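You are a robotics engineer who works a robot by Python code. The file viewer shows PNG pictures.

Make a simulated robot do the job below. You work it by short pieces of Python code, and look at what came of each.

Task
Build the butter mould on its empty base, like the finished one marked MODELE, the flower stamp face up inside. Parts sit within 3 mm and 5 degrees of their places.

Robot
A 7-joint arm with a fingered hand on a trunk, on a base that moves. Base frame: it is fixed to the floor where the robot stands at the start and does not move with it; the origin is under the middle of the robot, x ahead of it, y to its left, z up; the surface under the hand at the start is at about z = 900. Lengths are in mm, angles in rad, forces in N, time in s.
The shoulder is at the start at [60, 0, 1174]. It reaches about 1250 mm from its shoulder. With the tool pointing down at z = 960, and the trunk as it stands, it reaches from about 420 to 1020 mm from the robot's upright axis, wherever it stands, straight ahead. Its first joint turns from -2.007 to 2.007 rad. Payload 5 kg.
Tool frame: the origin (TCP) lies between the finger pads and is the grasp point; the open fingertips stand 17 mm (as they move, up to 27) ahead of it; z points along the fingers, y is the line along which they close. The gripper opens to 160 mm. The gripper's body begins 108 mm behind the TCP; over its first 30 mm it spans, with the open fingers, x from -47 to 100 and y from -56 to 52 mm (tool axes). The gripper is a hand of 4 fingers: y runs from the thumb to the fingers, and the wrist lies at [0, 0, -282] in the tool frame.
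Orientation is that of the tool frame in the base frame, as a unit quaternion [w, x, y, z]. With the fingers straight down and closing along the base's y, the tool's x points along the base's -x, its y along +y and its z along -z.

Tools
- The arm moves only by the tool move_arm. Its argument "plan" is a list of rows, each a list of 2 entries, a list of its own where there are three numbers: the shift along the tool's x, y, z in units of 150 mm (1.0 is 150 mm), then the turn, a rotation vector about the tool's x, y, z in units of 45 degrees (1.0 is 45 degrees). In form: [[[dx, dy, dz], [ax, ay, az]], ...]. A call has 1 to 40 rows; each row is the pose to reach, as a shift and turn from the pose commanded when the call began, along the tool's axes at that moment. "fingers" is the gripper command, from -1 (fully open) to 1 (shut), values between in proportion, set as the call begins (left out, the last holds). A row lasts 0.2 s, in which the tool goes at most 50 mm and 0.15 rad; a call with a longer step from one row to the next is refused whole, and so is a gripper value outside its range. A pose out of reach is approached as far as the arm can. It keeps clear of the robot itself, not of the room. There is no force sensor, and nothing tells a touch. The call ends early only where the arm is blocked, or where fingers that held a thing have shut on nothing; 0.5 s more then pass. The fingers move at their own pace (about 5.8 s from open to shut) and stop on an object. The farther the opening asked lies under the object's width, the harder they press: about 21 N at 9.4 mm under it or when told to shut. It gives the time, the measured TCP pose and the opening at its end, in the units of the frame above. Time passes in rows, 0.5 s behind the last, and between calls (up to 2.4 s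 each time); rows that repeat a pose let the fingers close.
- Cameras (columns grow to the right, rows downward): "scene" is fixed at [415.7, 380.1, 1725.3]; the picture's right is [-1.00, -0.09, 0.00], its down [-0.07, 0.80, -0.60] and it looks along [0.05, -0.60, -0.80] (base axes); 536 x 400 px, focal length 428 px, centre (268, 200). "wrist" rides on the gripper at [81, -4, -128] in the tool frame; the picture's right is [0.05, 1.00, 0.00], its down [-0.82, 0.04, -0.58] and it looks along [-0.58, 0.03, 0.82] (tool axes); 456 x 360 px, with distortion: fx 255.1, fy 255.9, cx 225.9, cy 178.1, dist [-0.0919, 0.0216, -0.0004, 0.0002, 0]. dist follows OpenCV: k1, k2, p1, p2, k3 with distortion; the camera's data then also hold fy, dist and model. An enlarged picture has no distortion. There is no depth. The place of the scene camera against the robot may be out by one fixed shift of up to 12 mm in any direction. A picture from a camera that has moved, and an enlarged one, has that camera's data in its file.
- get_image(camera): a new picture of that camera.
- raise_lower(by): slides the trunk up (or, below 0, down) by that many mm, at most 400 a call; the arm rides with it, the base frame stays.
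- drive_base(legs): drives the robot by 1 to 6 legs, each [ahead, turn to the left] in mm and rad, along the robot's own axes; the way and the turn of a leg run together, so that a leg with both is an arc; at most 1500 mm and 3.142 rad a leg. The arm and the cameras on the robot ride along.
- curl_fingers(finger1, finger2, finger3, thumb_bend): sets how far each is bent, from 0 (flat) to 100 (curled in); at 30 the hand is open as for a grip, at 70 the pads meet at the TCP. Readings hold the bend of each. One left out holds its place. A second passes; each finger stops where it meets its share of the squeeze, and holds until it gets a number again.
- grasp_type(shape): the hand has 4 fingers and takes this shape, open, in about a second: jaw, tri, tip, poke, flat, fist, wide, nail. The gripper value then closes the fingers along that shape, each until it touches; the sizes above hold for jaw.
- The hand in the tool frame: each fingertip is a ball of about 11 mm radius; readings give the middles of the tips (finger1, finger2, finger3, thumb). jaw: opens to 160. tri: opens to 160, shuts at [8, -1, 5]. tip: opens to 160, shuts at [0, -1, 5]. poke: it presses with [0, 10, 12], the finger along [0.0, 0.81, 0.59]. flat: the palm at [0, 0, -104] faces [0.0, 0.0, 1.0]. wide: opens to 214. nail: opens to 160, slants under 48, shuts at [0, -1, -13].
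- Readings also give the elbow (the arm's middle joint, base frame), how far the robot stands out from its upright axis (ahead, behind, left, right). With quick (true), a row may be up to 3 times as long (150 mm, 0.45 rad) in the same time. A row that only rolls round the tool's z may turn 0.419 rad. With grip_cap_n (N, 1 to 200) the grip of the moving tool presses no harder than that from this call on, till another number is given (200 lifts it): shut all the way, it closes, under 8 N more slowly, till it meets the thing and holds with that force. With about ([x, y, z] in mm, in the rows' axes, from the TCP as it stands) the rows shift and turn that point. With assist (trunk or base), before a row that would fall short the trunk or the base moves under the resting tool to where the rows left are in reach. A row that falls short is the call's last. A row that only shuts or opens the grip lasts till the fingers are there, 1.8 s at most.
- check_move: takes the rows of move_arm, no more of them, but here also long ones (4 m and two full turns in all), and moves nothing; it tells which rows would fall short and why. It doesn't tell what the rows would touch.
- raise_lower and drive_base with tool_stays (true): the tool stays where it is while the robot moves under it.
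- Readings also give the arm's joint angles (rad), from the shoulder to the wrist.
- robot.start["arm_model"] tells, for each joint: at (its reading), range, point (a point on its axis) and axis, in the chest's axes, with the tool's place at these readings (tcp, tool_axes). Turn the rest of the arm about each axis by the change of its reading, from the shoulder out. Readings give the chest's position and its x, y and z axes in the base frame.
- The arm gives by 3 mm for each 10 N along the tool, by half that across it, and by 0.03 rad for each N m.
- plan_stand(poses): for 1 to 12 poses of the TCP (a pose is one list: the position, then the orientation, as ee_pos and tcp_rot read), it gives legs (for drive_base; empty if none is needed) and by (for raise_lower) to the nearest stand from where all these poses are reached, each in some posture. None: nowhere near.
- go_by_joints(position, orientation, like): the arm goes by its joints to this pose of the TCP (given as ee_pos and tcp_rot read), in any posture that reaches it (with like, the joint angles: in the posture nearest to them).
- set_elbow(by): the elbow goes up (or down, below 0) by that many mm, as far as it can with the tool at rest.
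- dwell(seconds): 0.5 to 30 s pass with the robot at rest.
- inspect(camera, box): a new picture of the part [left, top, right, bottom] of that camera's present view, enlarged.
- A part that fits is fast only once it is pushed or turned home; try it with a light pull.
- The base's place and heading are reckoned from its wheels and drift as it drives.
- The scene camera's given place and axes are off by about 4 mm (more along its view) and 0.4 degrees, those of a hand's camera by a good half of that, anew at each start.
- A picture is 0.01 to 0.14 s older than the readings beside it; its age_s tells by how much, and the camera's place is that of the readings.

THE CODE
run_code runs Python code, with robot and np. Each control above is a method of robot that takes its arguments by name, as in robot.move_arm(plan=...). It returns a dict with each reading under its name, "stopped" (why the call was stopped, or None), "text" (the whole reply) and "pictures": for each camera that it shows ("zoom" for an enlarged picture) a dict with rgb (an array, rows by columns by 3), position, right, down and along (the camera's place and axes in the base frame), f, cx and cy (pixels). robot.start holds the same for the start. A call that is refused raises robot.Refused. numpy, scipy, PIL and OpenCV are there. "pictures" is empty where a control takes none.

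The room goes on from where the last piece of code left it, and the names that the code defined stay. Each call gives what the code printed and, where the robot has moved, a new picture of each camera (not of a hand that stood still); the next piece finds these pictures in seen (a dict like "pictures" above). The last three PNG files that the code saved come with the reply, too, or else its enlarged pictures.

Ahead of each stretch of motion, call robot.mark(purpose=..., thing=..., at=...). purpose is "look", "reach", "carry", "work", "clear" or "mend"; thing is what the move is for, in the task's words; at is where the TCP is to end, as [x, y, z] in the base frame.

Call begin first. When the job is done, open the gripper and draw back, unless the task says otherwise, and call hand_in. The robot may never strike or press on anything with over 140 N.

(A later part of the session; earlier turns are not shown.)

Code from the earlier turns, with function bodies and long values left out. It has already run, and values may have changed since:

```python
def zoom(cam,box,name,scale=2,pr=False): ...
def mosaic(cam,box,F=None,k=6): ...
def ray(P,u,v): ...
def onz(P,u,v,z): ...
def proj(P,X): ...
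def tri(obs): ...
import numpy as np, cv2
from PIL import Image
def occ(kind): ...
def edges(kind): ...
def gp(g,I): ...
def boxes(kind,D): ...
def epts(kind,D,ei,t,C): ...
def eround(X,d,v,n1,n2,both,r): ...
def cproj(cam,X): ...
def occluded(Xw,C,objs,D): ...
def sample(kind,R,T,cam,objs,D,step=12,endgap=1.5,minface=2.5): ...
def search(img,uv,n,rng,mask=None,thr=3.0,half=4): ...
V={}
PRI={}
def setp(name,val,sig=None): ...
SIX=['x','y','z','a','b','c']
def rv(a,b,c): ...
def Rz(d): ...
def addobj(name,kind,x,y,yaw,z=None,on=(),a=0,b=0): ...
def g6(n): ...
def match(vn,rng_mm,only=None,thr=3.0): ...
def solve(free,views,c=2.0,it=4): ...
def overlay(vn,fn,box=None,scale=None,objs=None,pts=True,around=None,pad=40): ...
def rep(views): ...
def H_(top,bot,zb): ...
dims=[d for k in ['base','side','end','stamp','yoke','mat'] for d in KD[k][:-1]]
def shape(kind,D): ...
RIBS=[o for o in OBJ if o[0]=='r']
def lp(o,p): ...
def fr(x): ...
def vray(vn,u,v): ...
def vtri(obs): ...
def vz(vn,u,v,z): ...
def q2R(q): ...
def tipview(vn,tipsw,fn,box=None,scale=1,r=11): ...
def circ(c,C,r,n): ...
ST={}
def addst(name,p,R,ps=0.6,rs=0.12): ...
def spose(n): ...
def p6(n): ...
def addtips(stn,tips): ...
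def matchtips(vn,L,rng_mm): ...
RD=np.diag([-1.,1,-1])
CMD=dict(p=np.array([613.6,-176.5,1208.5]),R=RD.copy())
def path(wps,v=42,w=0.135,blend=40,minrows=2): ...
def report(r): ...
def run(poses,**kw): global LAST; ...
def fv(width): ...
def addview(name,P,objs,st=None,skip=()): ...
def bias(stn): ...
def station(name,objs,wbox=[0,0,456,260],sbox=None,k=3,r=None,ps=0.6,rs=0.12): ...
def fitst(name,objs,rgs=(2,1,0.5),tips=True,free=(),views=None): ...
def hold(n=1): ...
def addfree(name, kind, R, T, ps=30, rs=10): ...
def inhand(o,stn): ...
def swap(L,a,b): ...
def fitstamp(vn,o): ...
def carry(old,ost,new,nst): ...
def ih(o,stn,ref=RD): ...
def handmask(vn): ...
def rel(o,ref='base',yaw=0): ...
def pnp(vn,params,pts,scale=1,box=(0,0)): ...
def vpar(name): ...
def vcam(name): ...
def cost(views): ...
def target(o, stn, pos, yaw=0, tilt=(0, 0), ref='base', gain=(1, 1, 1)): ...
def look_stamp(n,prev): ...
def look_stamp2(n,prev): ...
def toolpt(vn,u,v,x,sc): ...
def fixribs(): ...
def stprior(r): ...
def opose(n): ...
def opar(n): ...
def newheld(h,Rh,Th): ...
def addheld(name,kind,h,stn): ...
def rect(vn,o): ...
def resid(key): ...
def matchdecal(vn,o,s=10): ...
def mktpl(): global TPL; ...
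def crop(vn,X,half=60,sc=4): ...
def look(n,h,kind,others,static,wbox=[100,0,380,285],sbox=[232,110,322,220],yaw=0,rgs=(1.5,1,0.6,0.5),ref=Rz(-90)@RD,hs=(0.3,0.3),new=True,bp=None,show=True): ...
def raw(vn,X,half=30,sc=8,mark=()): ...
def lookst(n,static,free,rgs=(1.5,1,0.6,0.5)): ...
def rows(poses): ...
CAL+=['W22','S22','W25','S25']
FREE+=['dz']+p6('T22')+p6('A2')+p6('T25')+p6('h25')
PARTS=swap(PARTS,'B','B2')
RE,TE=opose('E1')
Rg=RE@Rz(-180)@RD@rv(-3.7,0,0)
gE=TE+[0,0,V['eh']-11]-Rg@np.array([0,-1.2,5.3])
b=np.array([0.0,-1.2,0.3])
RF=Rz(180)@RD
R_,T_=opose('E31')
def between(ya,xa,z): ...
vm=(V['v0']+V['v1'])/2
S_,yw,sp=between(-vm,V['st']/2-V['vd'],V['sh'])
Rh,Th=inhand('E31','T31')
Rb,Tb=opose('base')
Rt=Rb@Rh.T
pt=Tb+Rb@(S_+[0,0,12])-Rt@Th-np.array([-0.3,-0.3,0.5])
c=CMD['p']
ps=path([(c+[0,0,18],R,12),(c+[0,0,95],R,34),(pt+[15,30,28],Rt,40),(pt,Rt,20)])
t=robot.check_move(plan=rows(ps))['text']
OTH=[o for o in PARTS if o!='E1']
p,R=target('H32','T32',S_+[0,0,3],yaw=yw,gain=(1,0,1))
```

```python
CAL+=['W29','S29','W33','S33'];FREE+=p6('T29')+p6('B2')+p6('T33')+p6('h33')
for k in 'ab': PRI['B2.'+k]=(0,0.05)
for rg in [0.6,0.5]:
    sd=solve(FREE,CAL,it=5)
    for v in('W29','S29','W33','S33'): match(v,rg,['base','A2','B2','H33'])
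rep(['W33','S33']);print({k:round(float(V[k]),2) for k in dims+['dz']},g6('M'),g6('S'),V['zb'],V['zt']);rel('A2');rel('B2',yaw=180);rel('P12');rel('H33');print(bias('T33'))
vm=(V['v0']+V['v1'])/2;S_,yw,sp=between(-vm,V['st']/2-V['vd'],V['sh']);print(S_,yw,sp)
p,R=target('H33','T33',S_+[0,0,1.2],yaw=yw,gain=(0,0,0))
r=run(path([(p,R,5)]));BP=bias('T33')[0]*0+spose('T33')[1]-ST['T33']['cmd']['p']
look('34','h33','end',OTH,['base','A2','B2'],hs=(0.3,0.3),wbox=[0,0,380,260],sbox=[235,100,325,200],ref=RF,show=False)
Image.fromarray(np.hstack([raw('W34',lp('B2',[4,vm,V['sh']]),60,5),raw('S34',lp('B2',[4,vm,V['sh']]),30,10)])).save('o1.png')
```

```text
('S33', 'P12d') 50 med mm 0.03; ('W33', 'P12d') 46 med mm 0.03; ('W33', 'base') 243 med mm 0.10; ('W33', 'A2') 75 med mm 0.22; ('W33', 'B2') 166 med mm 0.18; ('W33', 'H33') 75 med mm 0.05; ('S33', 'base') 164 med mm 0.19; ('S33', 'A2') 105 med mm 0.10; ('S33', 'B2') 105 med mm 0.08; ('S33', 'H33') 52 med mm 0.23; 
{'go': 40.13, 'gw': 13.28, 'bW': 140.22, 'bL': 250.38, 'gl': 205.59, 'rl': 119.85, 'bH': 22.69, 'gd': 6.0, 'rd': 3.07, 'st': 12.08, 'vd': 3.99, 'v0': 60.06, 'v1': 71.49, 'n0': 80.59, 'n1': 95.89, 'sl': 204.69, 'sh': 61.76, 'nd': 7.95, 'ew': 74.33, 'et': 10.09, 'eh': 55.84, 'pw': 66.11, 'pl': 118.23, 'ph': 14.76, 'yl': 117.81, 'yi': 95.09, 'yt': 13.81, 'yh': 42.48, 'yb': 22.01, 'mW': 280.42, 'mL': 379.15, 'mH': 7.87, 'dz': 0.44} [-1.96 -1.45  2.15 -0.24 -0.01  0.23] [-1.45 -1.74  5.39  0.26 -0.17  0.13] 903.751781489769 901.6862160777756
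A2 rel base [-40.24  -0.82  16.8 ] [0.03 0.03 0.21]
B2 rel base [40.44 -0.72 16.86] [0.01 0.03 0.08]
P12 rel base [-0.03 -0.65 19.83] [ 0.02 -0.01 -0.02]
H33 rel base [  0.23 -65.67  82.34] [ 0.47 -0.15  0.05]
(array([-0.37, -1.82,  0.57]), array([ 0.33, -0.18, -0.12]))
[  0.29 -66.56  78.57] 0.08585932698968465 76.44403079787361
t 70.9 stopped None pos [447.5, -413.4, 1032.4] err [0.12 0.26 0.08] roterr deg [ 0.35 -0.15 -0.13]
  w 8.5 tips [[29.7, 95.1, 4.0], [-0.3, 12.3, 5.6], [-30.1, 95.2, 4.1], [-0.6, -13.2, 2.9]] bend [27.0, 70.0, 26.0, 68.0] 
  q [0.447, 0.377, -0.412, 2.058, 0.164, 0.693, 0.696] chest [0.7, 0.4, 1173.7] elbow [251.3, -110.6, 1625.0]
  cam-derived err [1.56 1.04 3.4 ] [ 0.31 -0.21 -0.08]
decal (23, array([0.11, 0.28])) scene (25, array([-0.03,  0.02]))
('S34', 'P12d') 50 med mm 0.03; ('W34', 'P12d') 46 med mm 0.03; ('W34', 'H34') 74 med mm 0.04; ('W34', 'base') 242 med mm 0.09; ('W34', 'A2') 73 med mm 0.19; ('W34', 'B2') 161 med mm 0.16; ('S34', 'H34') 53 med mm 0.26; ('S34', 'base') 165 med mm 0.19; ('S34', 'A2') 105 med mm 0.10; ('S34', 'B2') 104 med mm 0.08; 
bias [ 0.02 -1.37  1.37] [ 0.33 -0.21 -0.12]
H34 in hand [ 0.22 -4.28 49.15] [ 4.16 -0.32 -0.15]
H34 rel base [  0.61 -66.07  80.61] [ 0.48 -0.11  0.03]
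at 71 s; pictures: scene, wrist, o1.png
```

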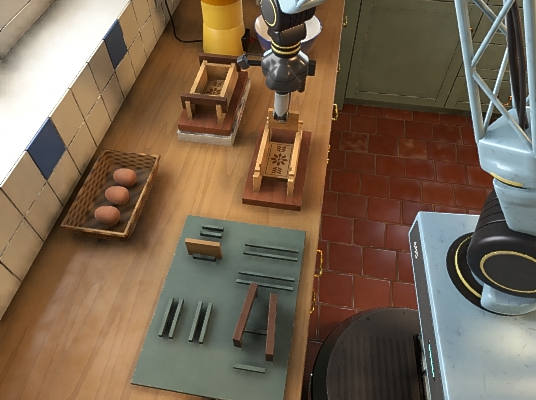

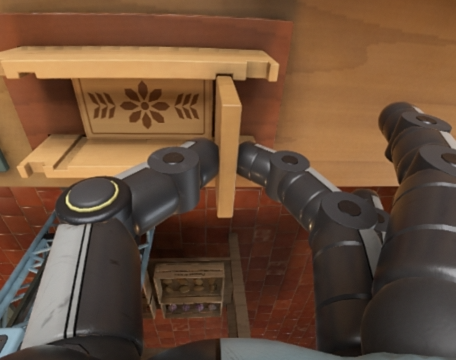

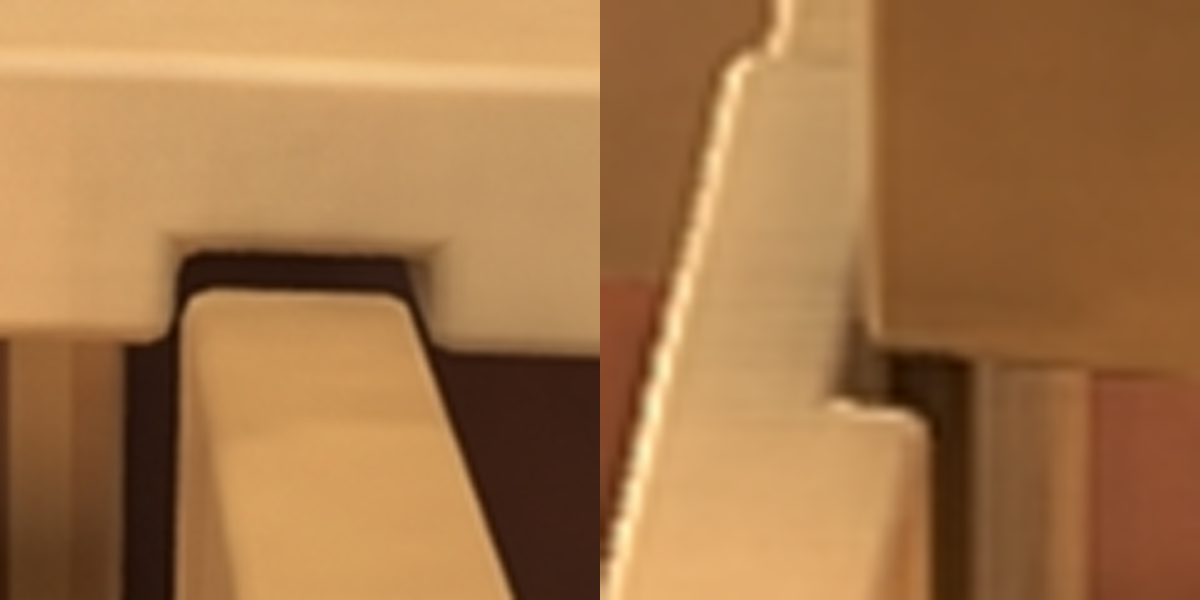

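```python
p,R=target('H34','T34',S_+[0,0.05,-4],yaw=yw,gain=(0,0,0))
r=run([(p+[0,0,5],R),(p+[0,0,2.7],R),(p,R)])
look('35','h34','end',OTH,['base','A2','B2'],hs=(1,1),wbox=[0,0,380,260],sbox=[235,100,325,200],ref=RF,show=False)
Image.fromarray(np.hstack([raw('W35',lp('B2',[4,vm,V['sh']]),50,4),raw('S35',lp('B2',[4,vm,V['sh']]),25,8),raw('S35',lp('A2',[4,-vm,V['sh']]),25,8)])).save('o1.png')
```

```text
t 71.8 stopped None pos [448.5, -413.1, 1026.8] err [1.46 0.98 0.53] roterr deg [ 0.24 -0.14  0.1 ]
  w 8.5 tips [[29.7, 95.1, 4.0], [-0.3, 12.3, 5.6], [-30.1, 95.2, 4.1], [-0.6, -13.2, 2.9]] bend [27.0, 70.0, 26.0, 68.0] 
  q [0.452, 0.387, -0.408, 2.061, 0.171, 0.681, 0.688] chest [0.8, 0.3, 1173.7] elbow [255.0, -113.1, 1620.1]
  cam-derived err [-0.06  1.43  0.81] [ 0.27 -0.06 -0.17]
decal (22, array([-0.17,  0.73])) scene (25, array([-0.03,  0.02]))
('S35', 'P12d') 50 med mm 0.03; ('W35', 'P12d') 44 med mm 0.03; ('W35', 'H35') 77 med mm 0.05; ('W35', 'base') 237 med mm 0.07; ('W35', 'A2') 71 med mm 0.23; ('W35', 'B2') 152 med mm 0.15; ('S35', 'H35') 53 med mm 0.29; ('S35', 'base') 165 med mm 0.19; ('S35', 'A2') 105 med mm 0.10; ('S35', 'B2') 105 med mm 0.08; 
bias [ 0.02 -1.75  0.78] [ 0.35 -0.22 -0.11]
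H35 in hand [-0.01 -4.25 48.91] [ 4.13 -0.56 -0.13]
H35 rel base [  0.1  -66.89  74.22] [0.47 0.12 0.01]
at 72 s; pictures: scene, wrist, o1.png
```

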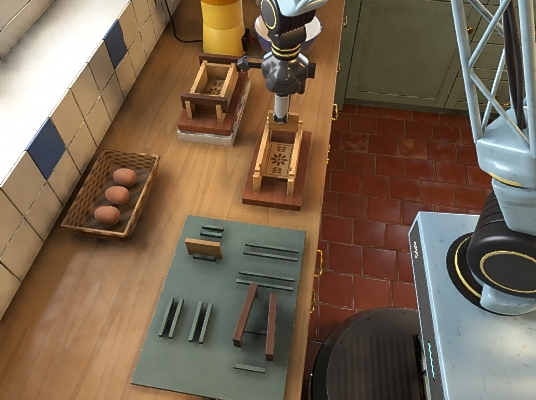

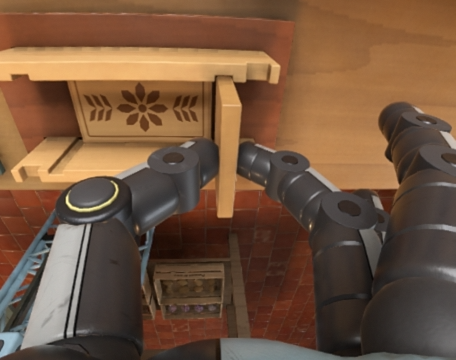

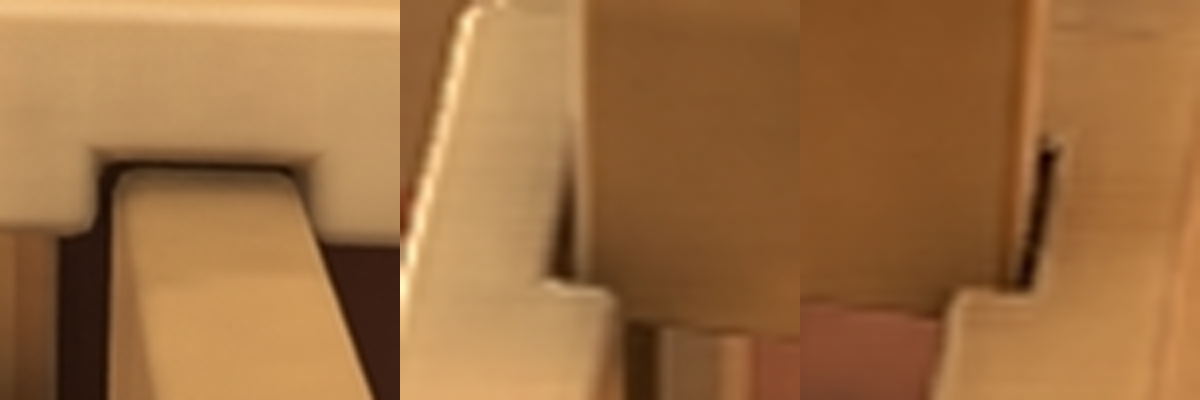

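```python
p1,R=target('H35','T35',[0.3,-66.45,60],yaw=yw,gain=(0,0,0))
p2,R=target('H35','T35',[0.3,-66.3,V['bH']+4],yaw=yw,gain=(0,0,0))
r=run(path([(p1,R,7),(p2,R,8),(p2-[0,0,4.6],R,3)]))
look('36','h35','end',OTH,['base','A2','B2'],hs=(1,1),wbox=[0,0,380,260],sbox=[235,100,325,200],ref=RF)
```

```text
t 74.0 stopped None pos [447.4, -411.4, 975.6] err [0.12 2.11 1.46] roterr deg [ 0.35 -0.15 -0.02]
  w 8.5 tips [[29.7, 95.1, 4.0], [-0.3, 13.5, 4.2], [-30.1, 95.2, 4.1], [-0.6, -13.2, 2.9]] bend [27.0, 70.0, 26.0, 68.0] 
  q [0.496, 0.461, -0.353, 2.089, 0.202, 0.578, 0.668] chest [0.5, 0.5, 1173.5] elbow [279.5, -135.3, 1603.4]
  cam-derived err [0.7  3.32 2.05] [ 0.36 -0.24 -0.18]
decal (16, array([ 0.13, -0.33])) scene (25, array([-0.03,  0.01]))
('S36', 'P12d') 50 med mm 0.03; ('W36', 'P12d') 32 med mm 0.06; ('W36', 'H36') 41 med mm 0.07; ('W36', 'base') 185 med mm 0.16; ('W36', 'A2') 108 med mm 0.25; ('W36', 'B2') 147 med mm 0.19; ('S36', 'H36') 15 med mm 0.21; ('S36', 'base') 161 med mm 0.18; ('S36', 'A2') 109 med mm 0.16; ('S36', 'B2') 100 med mm 0.06; 
bias [ 0.14 -0.59  1.52] [ 0.61 -0.23 -0.17]
H36 in hand [-0.56 -4.2  49.15] [ 4.23 -0.99  0.06]
H36 rel base [ -0.22 -64.98  22.6 ] [ 0.83  0.55 -0.25]
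at 74 s; pictures: scene, wrist, o1.png, o2.png
```

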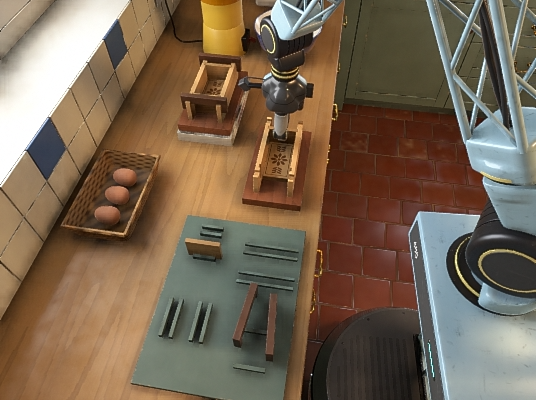

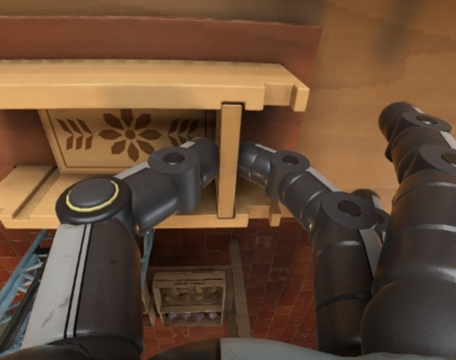

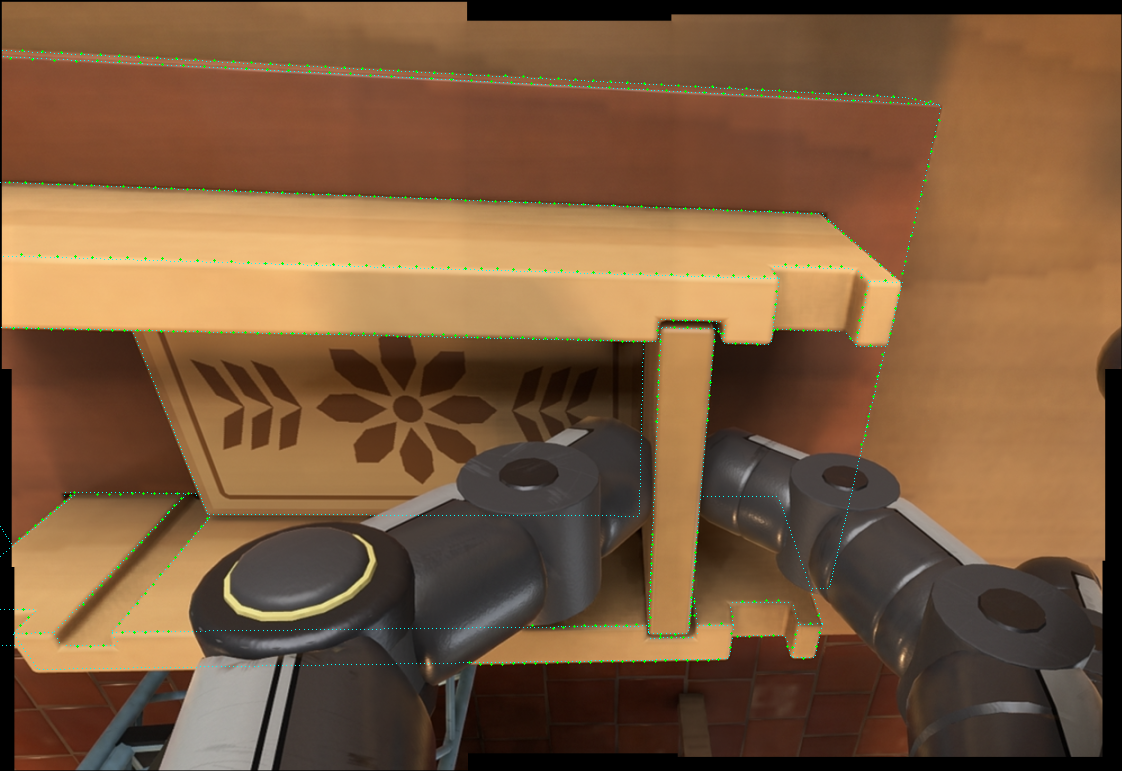

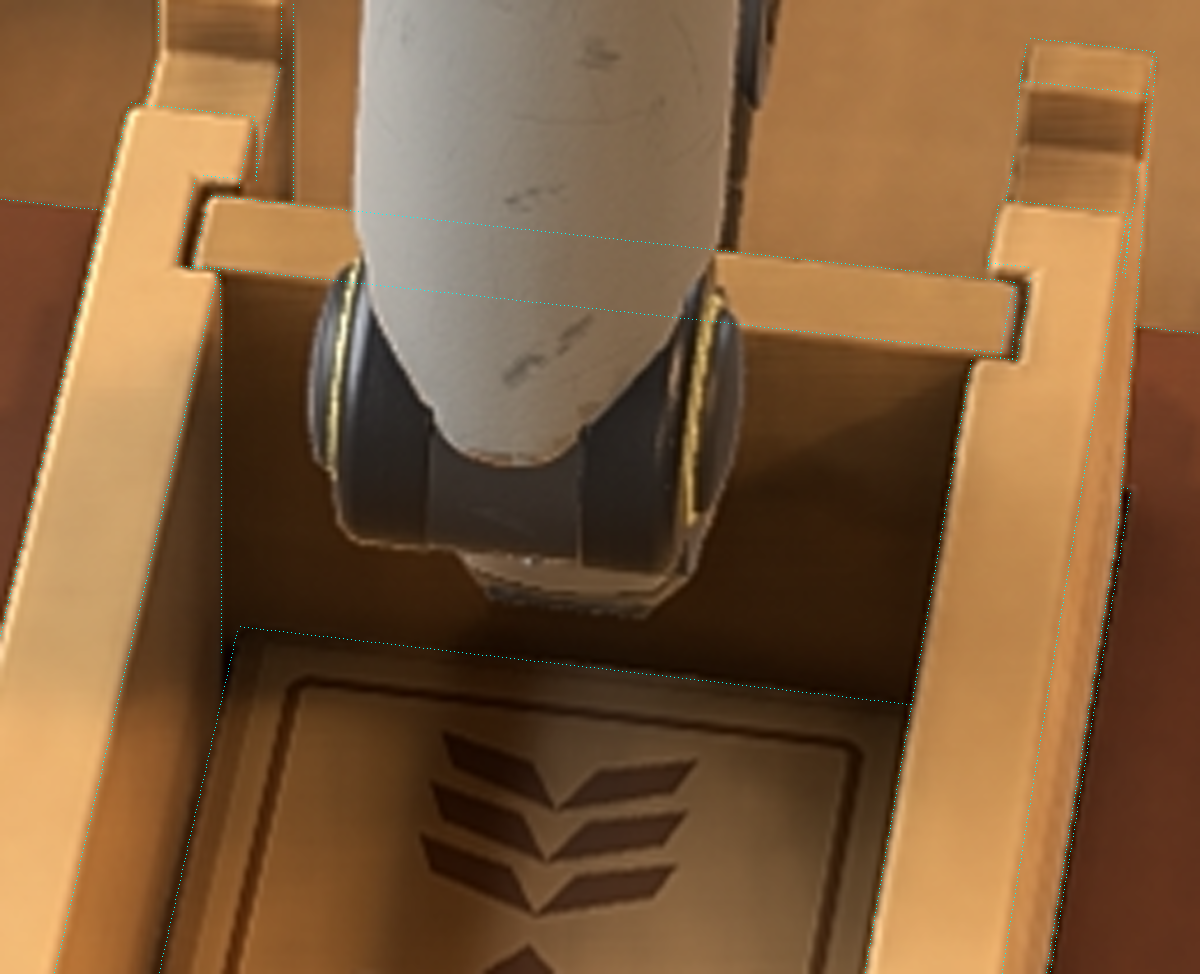

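```python
c=CMD['p'];R=CMD['R']
robot.mark(purpose='clear',thing='first end board',at=(c+[0,0,50]).round(1).tolist())
r=run(hold(1),fingers=fv(28))
r=run(path([(c+[0,0,50],R,25)]))
addfree('F1','end',Rb,Tb+Rb@[0,-66.2,V['bH']]);PARTS=swap(PARTS,'E1','F1')
RE,TE=opose('E2')
Rg=RE@RD@rv(-3.9,0,0)
gE=TE+[0,0,V['eh']-11]-Rg@np.array([0,-1.2,5.3])
robot.mark(purpose='reach',thing='second end board',at=gE.round(1).tolist())
c=CMD['p'];BP=np.array([0.5,1.0,0.7])
ps=path([(c+[20,60,25],Rz(20)@R),(c+[85,205,28],Rz(100)@R),(gE+[0,-3,75],Rg),(gE+[0,0,34]-BP,Rg,22)],w=0.145)
t=robot.check_move(plan=rows(ps))['text'];print(len(ps),t);assert 'every row' in t
r=run(ps)
station('37',PARTS+RIBS,wbox=[0,0,380,240],sbox=[232,110,322,220],ps=1.0);handmask('W37')
fitst('37',['E2','mat'],rgs=(4,3,2,1,0.6),tips=False)
print((np.array([opose(n)[1] for n in ST['T37']['tips']])-TE)@RE);overlay('W37','o1.png',scale=0.7);overlay('S37','o2.png',pts=False)
```

```text
t 75.7 stopped None pos [448.1, -411.6, 974.7] err [0.82 1.91 0.56] roterr deg [ 0.35 -0.15 -0.02]
  w 27.2 tips [[30.6, 124.5, -14.3], [-0.5, 24.8, 5.7], [-29.4, 124.4, -13.9], [-0.1, -26.7, 3.9]] bend [3.0, 63.0, 3.0, 63.0] 
  q [0.497, 0.463, -0.353, 2.089, 0.204, 0.578, 0.668] chest [0.7, 0.4, 1173.5] elbow [278.7, -137.6, 1603.9]
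t 77.1 stopped None pos [447.4, -412.0, 1024.3] err [0.12 1.51 0.16] roterr deg [ 0.35 -0.15 -0.02]
  w 27.1 tips [[30.4, 124.0, -14.8], [-0.5, 24.8, 5.7], [-29.8, 124.0, -15.1], [-0.1, -26.7, 3.9]] bend [2.0, 63.0, 2.0, 63.0] 
  q [0.466, 0.386, -0.389, 2.065, 0.161, 0.674, 0.7] chest [0.6, 0.4, 1173.5] elbow [253.9, -116.1, 1620.9]
26 every row is in reach
fingertips at the last pose, as now bent (base frame): [[574.0, 48.0, 1017.0], [596.0, -53.0, 989.0], [634.0, 43.0, 1017.0], [592.0, -104.0, 988.0]]
t 82.7 stopped None pos [594.3, -76.6, 991.7] err [ 0.52  1.44 -1.36] roterr deg [-0.   -0.08  0.1 ]
  w 27.1 tips [[30.4, 124.0, -14.8], [-0.5, 24.8, 5.7], [-29.8, 124.0, -15.1], [-0.1, -26.7, 3.9]] bend [2.0, 63.0, 2.0, 63.0] 
  q [0.468, 0.414, 0.344, 2.108, -0.113, 0.646, -1.553] chest [0.7, 0.6, 1173.5] elbow [278.8, -95.7, 1615.4]
  cam-derived err [ 1.6   0.84 -0.96] [-0.08 -0.12 -0.08]
('W37', 'E2') 92 med mm 0.09; ('W37', 'mat') 33 med mm 0.32; 
st [ 0.21  1.04 -0.51  0.02 -0.08 -0.12] bias [ 0.91  2.09 -0.46] [-0.05 -0.18 -0.16]
[[-29.82 124.76 106.08]
 [  0.9   27.09  79.03]
 [ 30.38 124.58 106.58]
 [  0.37 -24.42  77.35]]
at 83 s; pictures: scene, wrist, o1.png, o2.png
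```

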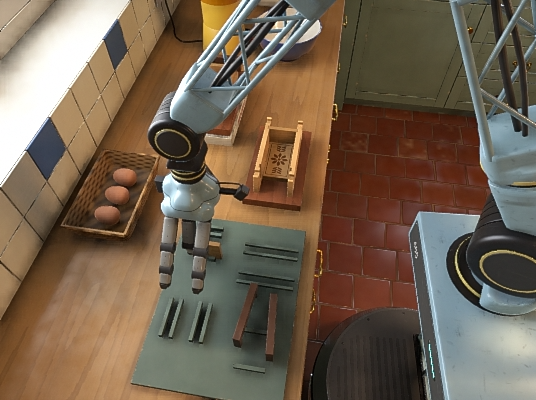

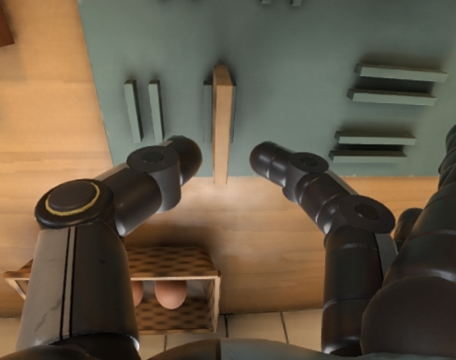

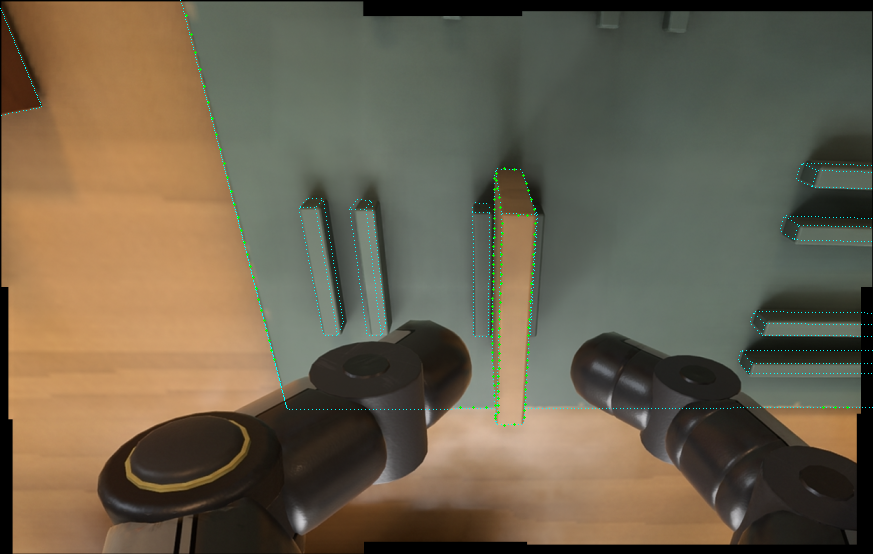

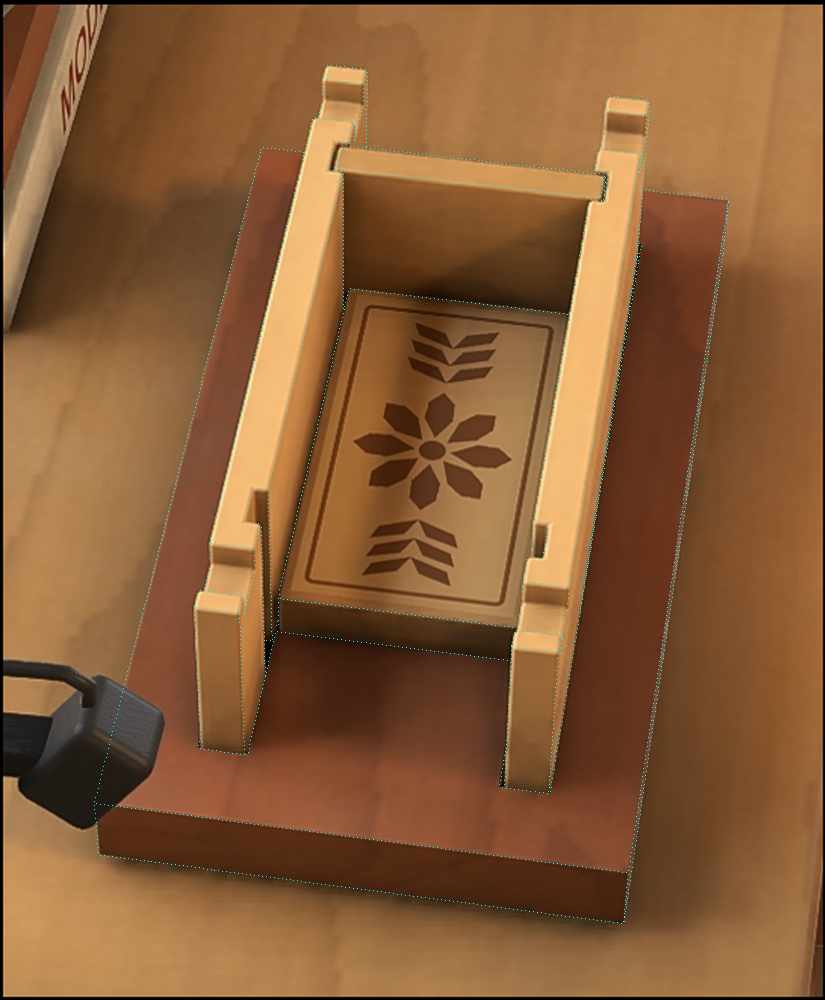

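```python
b=np.array([1.0,1.8,-0.3]);BP=b
r=run(path([(gE-b,Rg,14)]))
r=run(hold(1),fingers=1)
addfree('E38','end',RE,TE)
for k,s in dict(z=0.15,b=0.06,x=0.15).items(): PRI['E38.'+k]=(V['E38.'+k]+(0.05 if k=='z' else 0),s)
station('38',swap(PARTS,'E2','E38')+RIBS,wbox=[60,0,340,240],ps=1.0);handmask('W38')
fitst('38',['mat'],rgs=(3,2,1,0.6),tips=False)
fitst('38',['E38','mat'],rgs=(3,2,1,0.6,0.5),tips=False,free=p6('E38'));rel('E38','E2')
R_,T_=opose('E38');print((np.array([opose(n)[1] for n in ST['T38']['tips']])-T_)@R_);ih('E38','T38',RD)
overlay('W38','o1.png',scale=0.9)
```

```text
t 84.1 stopped None pos [593.7, -77.2, 960.2] err [0.42 1.64 0.14] roterr deg [-0.   -0.08  0.1 ]
  w 27.1 tips [[30.4, 124.0, -14.8], [-0.5, 24.8, 5.7], [-29.8, 124.0, -15.1], [-0.1, -26.7, 3.9]] bend [2.0, 63.0, 2.0, 63.0] 
  q [0.456, 0.466, 0.325, 2.124, -0.138, 0.583, -1.536] chest [0.7, 0.5, 1173.5] elbow [301.1, -102.4, 1602.3]
t 85.8 stopped None pos [593.9, -77.0, 960.4] err [0.62 1.84 0.34] roterr deg [-0.   -0.08  0.1 ]
  w 5.9 tips [[29.8, 113.4, -5.6], [-0.8, 11.7, 5.8], [-30.4, 114.6, -6.2], [0.5, -14.9, 3.3]] bend [11.0, 70.0, 11.0, 68.0] 
  q [0.456, 0.466, 0.325, 2.124, -0.138, 0.581, -1.538] chest [0.7, 0.5, 1173.5] elbow [301.1, -102.4, 1602.3]
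  cam-derived err [ 0.02 -0.32  0.29] [-0.08 -0.07 -0.15]
('W38', 'mat') 29 med mm 0.02; 
st [ 0.29 -0.25  0.37 -0.   -0.01 -0.  ] bias [1.05 1.19 0.28] [-0.06 -0.08 -0.09]
('W38', 'E38') 75 med mm 0.11; ('W38', 'mat') 24 med mm 0.03; 
st [-0.05 -0.99 -1.34 -0.02  0.02  0.  ] bias [ 0.72  0.44 -1.42] [-0.08 -0.05 -0.08]
E38 rel E2 [ 0.08 -1.22  0.08] [0.65 0.05 0.26]
[[-29.45 114.33  60.81]
 [  0.59  13.23  43.86]
 [ 30.76 115.14  61.59]
 [ -0.87 -13.46  44.88]]
E38 in hand [-0.21 -3.94 48.85] [ 3.17  0.12 -0.33]
at 86 s; pictures: scene, wrist, o1.png
```

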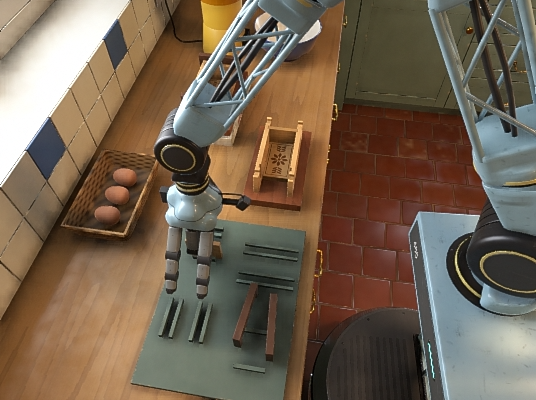

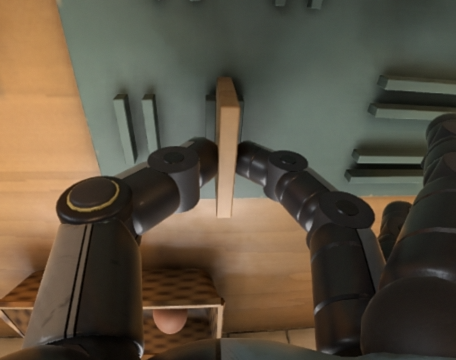

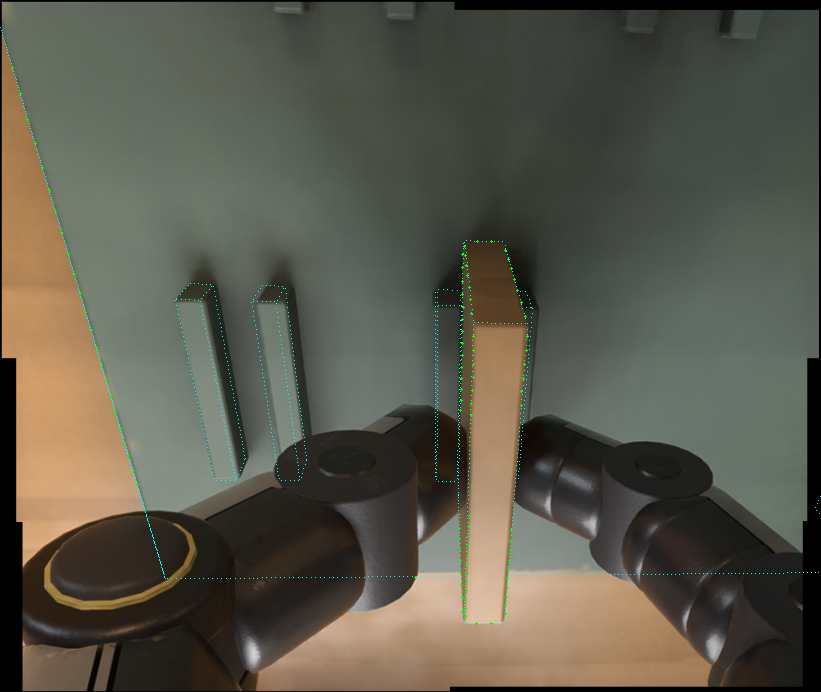

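```python
S_,yw,sp=between(vm,V['st']/2-V['vd'],V['sh'])
Rh,Th=rv(4.1,0.1,-0.2)@RD,np.array([-0.2,-4.6,49.2]);newheld('hE2',Rh,Th)
Rb,Tb=opose('base');BP=np.array([0.8,0.0,0.5]);Rt=Rb@Rh.T;pt=Tb+Rb@(S_+[0,0,9])-Rt@Th-BP
robot.mark(purpose='carry',thing='second end board',at=(pt-[0,0,65]).round(1).tolist())
c=CMD['p'];R=CMD['R']
ps=path([(c+[0,0,18],R,12),(c+[0,0,90],R,34),(pt+[15,25,30],Rt,40),(pt,Rt,20)])
t=robot.check_move(plan=rows(ps))['text'];print(len(ps),t);assert 'every row' in t
r=run(ps)
OTH=[o for o in PARTS if o!='E2']
look('39','hE2','end',OTH,['base','A2','B2'],hs=(2,2),rgs=(3,2,1,0.6,0.5),wbox=[0,0,380,260],sbox=[235,120,325,215],ref=RD)
```

```text
14 every row is in reach
fingertips at the last pose, as now bent (base frame): [[436.0, -166.0, 1055.0], [458.0, -269.0, 1035.0], [496.0, -171.0, 1055.0], [456.0, -296.0, 1036.0]]
t 89.1 stopped None pos [457.3, -280.2, 1039.8] err [ 0.69  1.96 -0.46] roterr deg [ 0.03 -0.09  0.06]
  w 5.9 tips [[30.2, 94.4, 4.3], [-0.8, 11.7, 5.8], [-30.0, 98.8, 3.1], [0.5, -14.9, 3.3]] bend [27.0, 70.0, 23.0, 68.0] 
  q [0.881, 0.26, 0.258, 2.189, -0.003, 0.737, -2.119] chest [0.7, 0.5, 1173.5] elbow [177.6, -124.3, 1646.8]
  cam-derived err [ 1.73 -0.02  1.24] [ 0.04 -0.13  0.02]
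decal (23, array([ 0.28, -1.03])) scene (3, array([0.02, 0.01]))
('S39', 'P12d') 6 med mm 0.02; ('W39', 'P12d') 46 med mm 0.07; ('W39', 'H39') 76 med mm 0.03; ('W39', 'base') 231 med mm 0.17; ('W39', 'A2') 112 med mm 0.09; ('W39', 'B2') 59 med mm 0.28; ('S39', 'H39') 7 med mm 0.04; ('S39', 'base') 192 med mm 0.13; ('S39', 'A2') 75 med mm 0.13; ('S39', 'B2') 6 med mm 0.21; 
bias [0.84 1.17 0.72] [ 0.14 -0.1  -0.06]
H39 in hand [-0.32 -4.55 49.68] [ 3.98  0.32 -0.2 ]
H39 rel base [ 0.11 66.37 87.35] [ 0.27  0.13 -0.05]
at 89 s; pictures: scene, wrist, o1.png, o2.png
```

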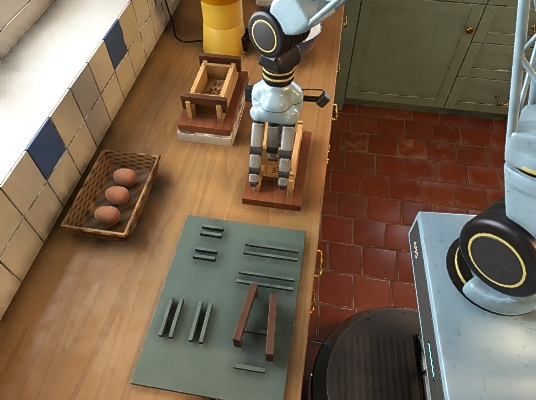

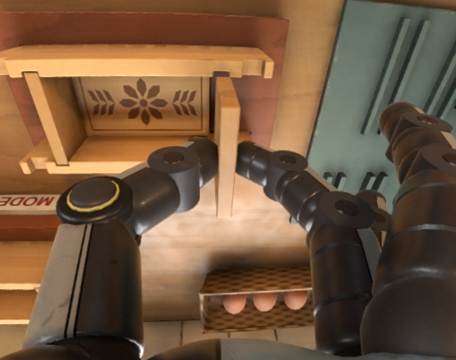

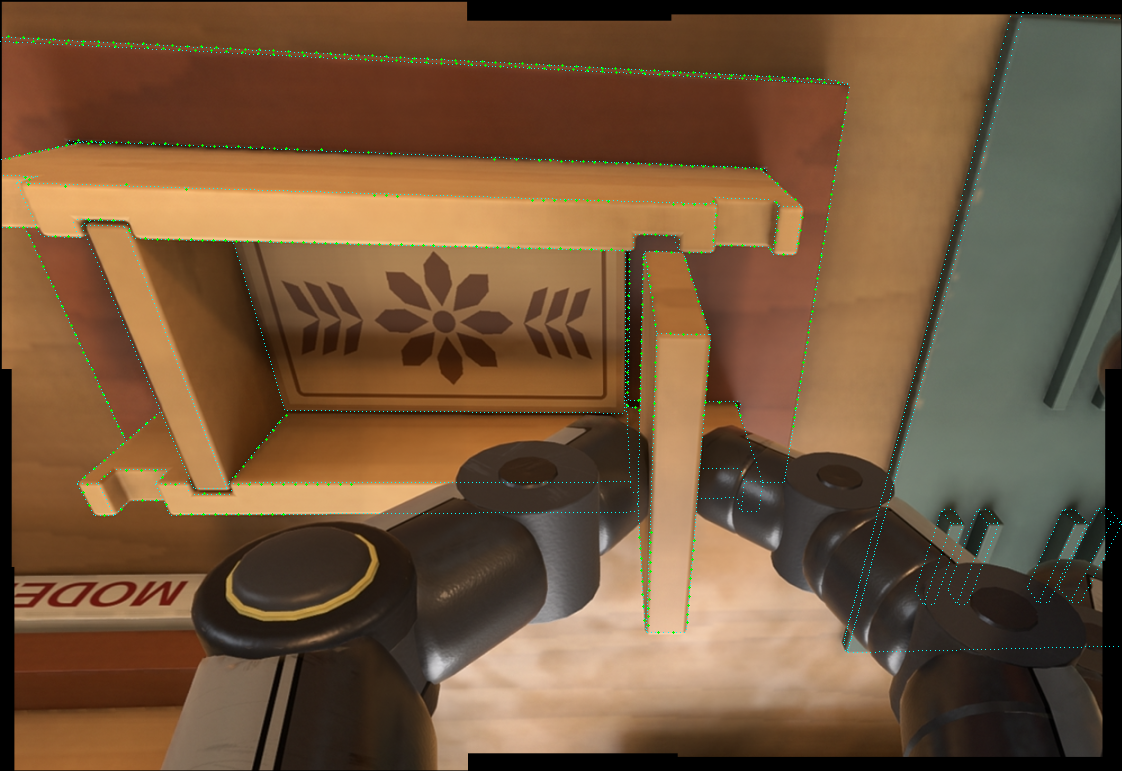

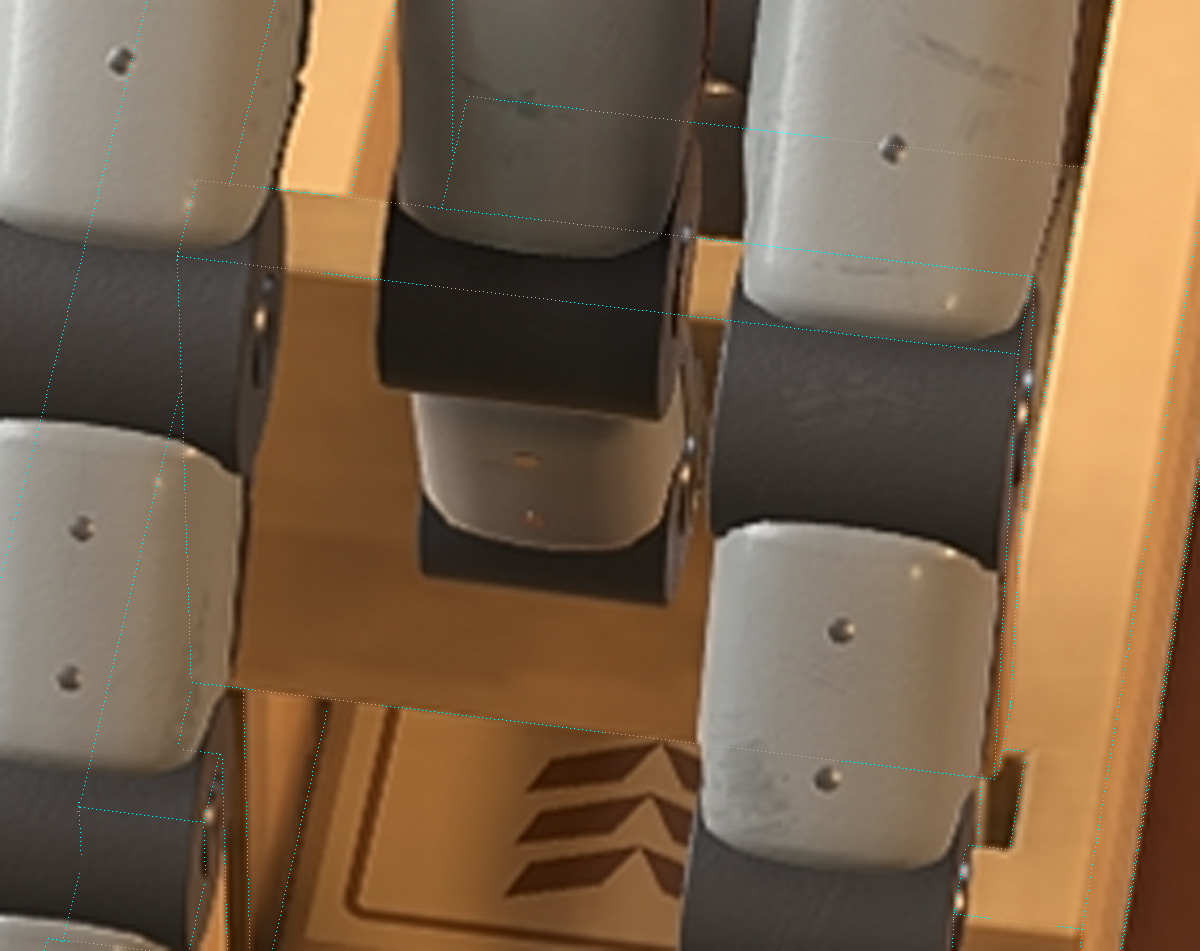

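```python
handmask('S37')
def refit_sides(views,stp,extra=()):
    for o in['A2','B2']:
        PRI[o+'.z']=(V[o+'.z'],0.1);PRI[o+'.a']=(0,0.05);PRI[o+'.b']=(0,0.5)
    for rg in (1,0.6,0.5):
        for v in views: match(v,rg,['A2','B2']+list(extra))
        solve(p6('A2')+p6('B2')+sum([p6(e) for e in extra],[])+stp,views)
    rel('A2');rel('B2',yaw=180);[rel(e) for e in extra]
refit_sides(['S37','W39','S39'],p6('T39')+p6('h39'),['F1']);rel('H39')
S_,yw,sp=between(vm,V['st']/2-V['vd'],V['sh']);print(S_,yw,sp)
BP=bias('T39')[0]
p,R=target('H39','T39',S_+[0,0,1.6],yaw=yw,gain=(0,0,0))
r=run(path([(p,R,4)]))
look('40','h39','end',OTH,['base','A2','B2'],hs=(0.3,0.3),wbox=[0,0,380,260],sbox=[235,120,325,215],ref=RD,show=False)
Image.fromarray(np.hstack([raw('W40',lp('A2',[4,vm,V['sh']]),60,5),raw('S40',lp('A2',[4,vm,V['sh']]),30,10)])).save('o1.png')
```

```text
A2 rel base [-40.25  -0.3   16.66] [0.03 0.07 0.23]
B2 rel base [40.47 -0.21 16.94] [-0.02  0.02  0.07]
F1 rel base [  0.96 -57.53  23.66] [ 8.58 -1.02  0.84]
H39 rel base [ 0.01 66.49 87.51] [0.24 0.15 0.01]
[-0.02 65.52 78.56] 0.09671621490690241 76.74996761824491
t 90.2 stopped None pos [457.0, -282.5, 1032.7] err [ 0.49  0.62 -0.22] roterr deg [ 0.03 -0.09  0.06]
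  w 5.9 tips [[30.2, 94.4, 4.3], [-0.8, 11.7, 5.8], [-30.0, 98.8, 3.1], [0.5, -14.9, 3.3]] bend [27.0, 70.0, 23.0, 68.0] 
  q [0.88, 0.274, 0.255, 2.192, -0.009, 0.721, -2.117] chest [0.7, 0.5, 1173.5] elbow [181.6, -127.4, 1644.5]
  cam-derived err [ 1.35 -0.54  1.02] [-0.06 -0.08  0.01]
decal (22, array([-0.07, -0.07])) scene (2, array([0.05, 0.04]))
('S40', 'P12d') 4 med mm 0.03; ('W40', 'P12d') 44 med mm 0.03; ('W40', 'H40') 76 med mm 0.03; ('W40', 'base') 228 med mm 0.13; ('W40', 'A2') 118 med mm 0.04; ('W40', 'B2') 49 med mm 0.11; ('S40', 'H40') 3 med mm 0.07; ('S40', 'base') 187 med mm 0.12; ('S40', 'A2') 69 med mm 0.12; ('S40', 'B2') 3 med mm 0.24; 
bias [0.88 0.86 1.09] [ 0.04 -0.07 -0.01]
H40 in hand [-0.34 -4.55 49.63] [ 3.98  0.3  -0.19]
H40 rel base [ 0.14 65.   80.43] [ 0.17  0.13 -0.01]
at 90 s; pictures: scene, wrist, o1.png
```

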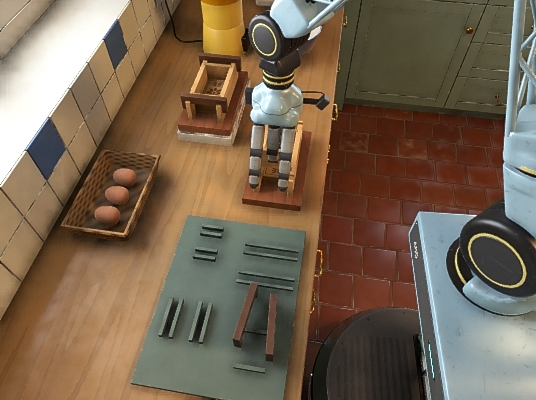

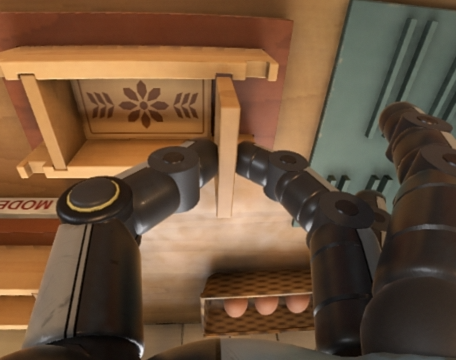

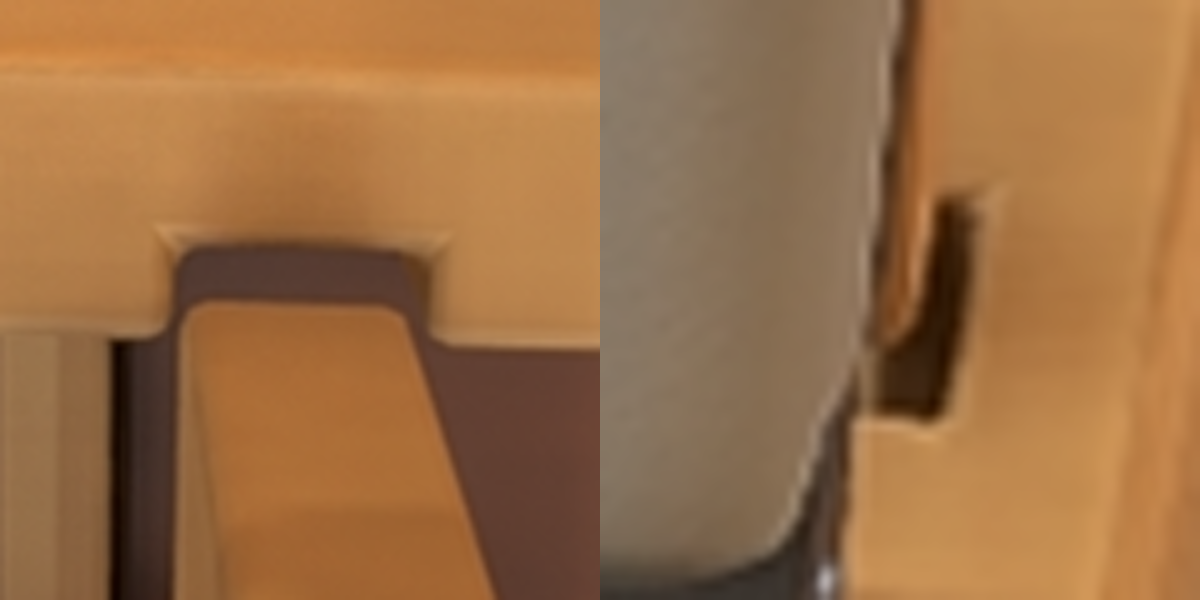

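```python
addfree('F1','end',Rb,Tb+Rb@[0,-65.9,V['bH']],ps=0.7,rs=0.5)
p,R=target('H40','T40',S_+[0,-0.1,-4],yaw=yw,gain=(0,0,0))
r=run([(p+[0,0,5],R),(p+[0,0,2.7],R),(p,R)])
look('41','h40','end',OTH,['base','A2','B2'],hs=(1,1),wbox=[0,0,380,260],sbox=[235,120,325,215],ref=RD,show=False)
Image.fromarray(np.hstack([raw('W41',lp('A2',[4,vm,V['sh']]),50,4),raw('S41',lp('A2',[4,vm,V['sh']]),25,8),raw('S41',lp('B2',[4,-vm,V['sh']]),25,8)])).save('o1.png')
```

```text
t 91.0 stopped None pos [458.2, -281.2, 1026.4] err [ 1.81  1.5  -0.65] roterr deg [0.03 0.03 0.07]
  w 5.9 tips [[30.2, 94.4, 4.3], [-0.8, 11.7, 5.8], [-30.0, 98.8, 3.1], [0.5, -14.9, 3.3]] bend [27.0, 70.0, 23.0, 68.0] 
  q [0.878, 0.283, 0.255, 2.196, -0.01, 0.707, -2.115] chest [0.8, 0.3, 1173.5] elbow [183.8, -133.1, 1639.9]
  cam-derived err [ 0.39 -0.77  0.22] [0.05 0.06 0.01]
decal (22, array([-0.01,  0.08])) scene (1, array([0.08, 0.06]))
('S41', 'P12d') 2 med mm 0.06; ('W41', 'P12d') 44 med mm 0.04; ('W41', 'H41') 77 med mm 0.06; ('W41', 'base') 221 med mm 0.14; ('W41', 'A2') 106 med mm 0.04; ('W41', 'B2') 54 med mm 0.07; ('S41', 'H41') 4 med mm 0.08; ('S41', 'base') 185 med mm 0.11; ('S41', 'A2') 64 med mm 0.11; 
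bias [0.66 0.99 0.98] [ 0.07 -0.03 -0.02]
H41 in hand [-1.1  -4.46 49.61] [ 3.92 -0.33 -0.14]
H41 rel base [ 0.49 65.64 74.48] [ 0.26 -0.46 -0.1 ]
at 91 s; pictures: scene, wrist, o1.png
```

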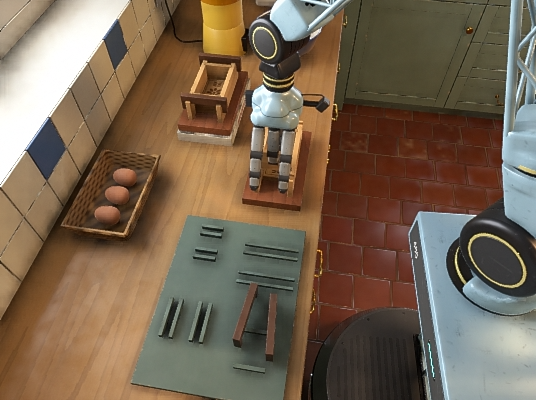

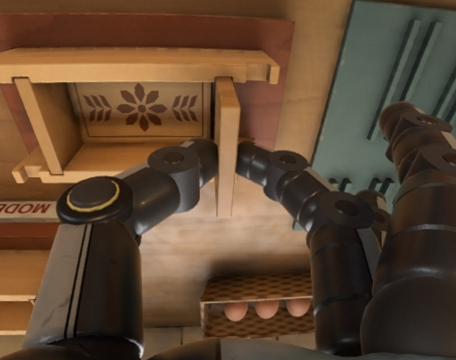

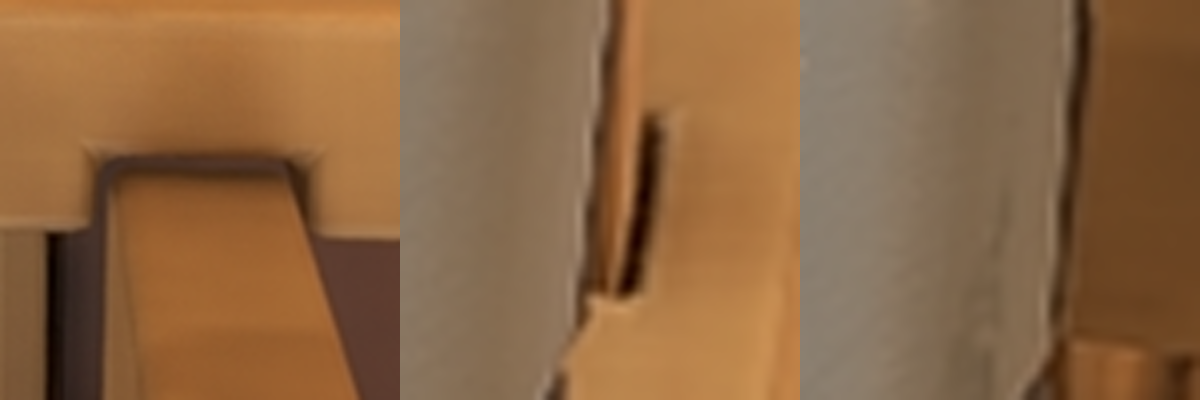

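```python
c=CMD['p'];R=CMD['R'];dz=74.48-V['bH']
r=run(path([(c-[0,0,14],R,7),(c-[0,0,dz-4],R,8),(c-[0,0,dz+0.6],R,3)]))
look('42','h40','end',OTH,['base','A2','B2'],hs=(0.7,0.7),wbox=[0,0,380,260],sbox=[235,120,325,215],ref=RD,show=False);overlay('W42','o1.png',scale=0.9)
```

```text
t 93.1 stopped None pos [457.7, -281.6, 976.5] err [1.31 1.1  1.84] roterr deg [ 0.03 -0.09  0.06]
  w 5.8 tips [[30.2, 94.4, 4.3], [-0.8, 11.7, 5.8], [-30.0, 98.8, 3.1], [0.5, -14.9, 3.3]] bend [27.0, 70.0, 23.0, 68.0] 
  q [0.86, 0.37, 0.237, 2.225, -0.04, 0.593, -2.094] chest [0.6, 0.4, 1173.5] elbow [211.5, -159.4, 1622.2]
  cam-derived err [2.05 1.51 1.58] [-0.02 -0.07  0.1 ]
decal (8, array([0.5 , 0.53])) scene None
('W42', 'P12d') 16 med mm 0.04; ('W42', 'H42') 55 med mm 0.03; ('W42', 'base') 177 med mm 0.12; ('W42', 'A2') 144 med mm 0.07; ('W42', 'B2') 78 med mm 0.17; ('S42', 'base') 144 med mm 0.15; ('S42', 'A2') 40 med mm 0.13; 
bias [0.47 1.21 1.75] [-0.   -0.07 -0.03]
H42 in hand [-0.58 -4.54 49.04] [ 3.92 -0.22 -0.17]
H42 rel base [-0.21 65.65 23.42] [ 0.18 -0.38 -0.07]
at 93 s; pictures: scene, wrist, o1.png
```

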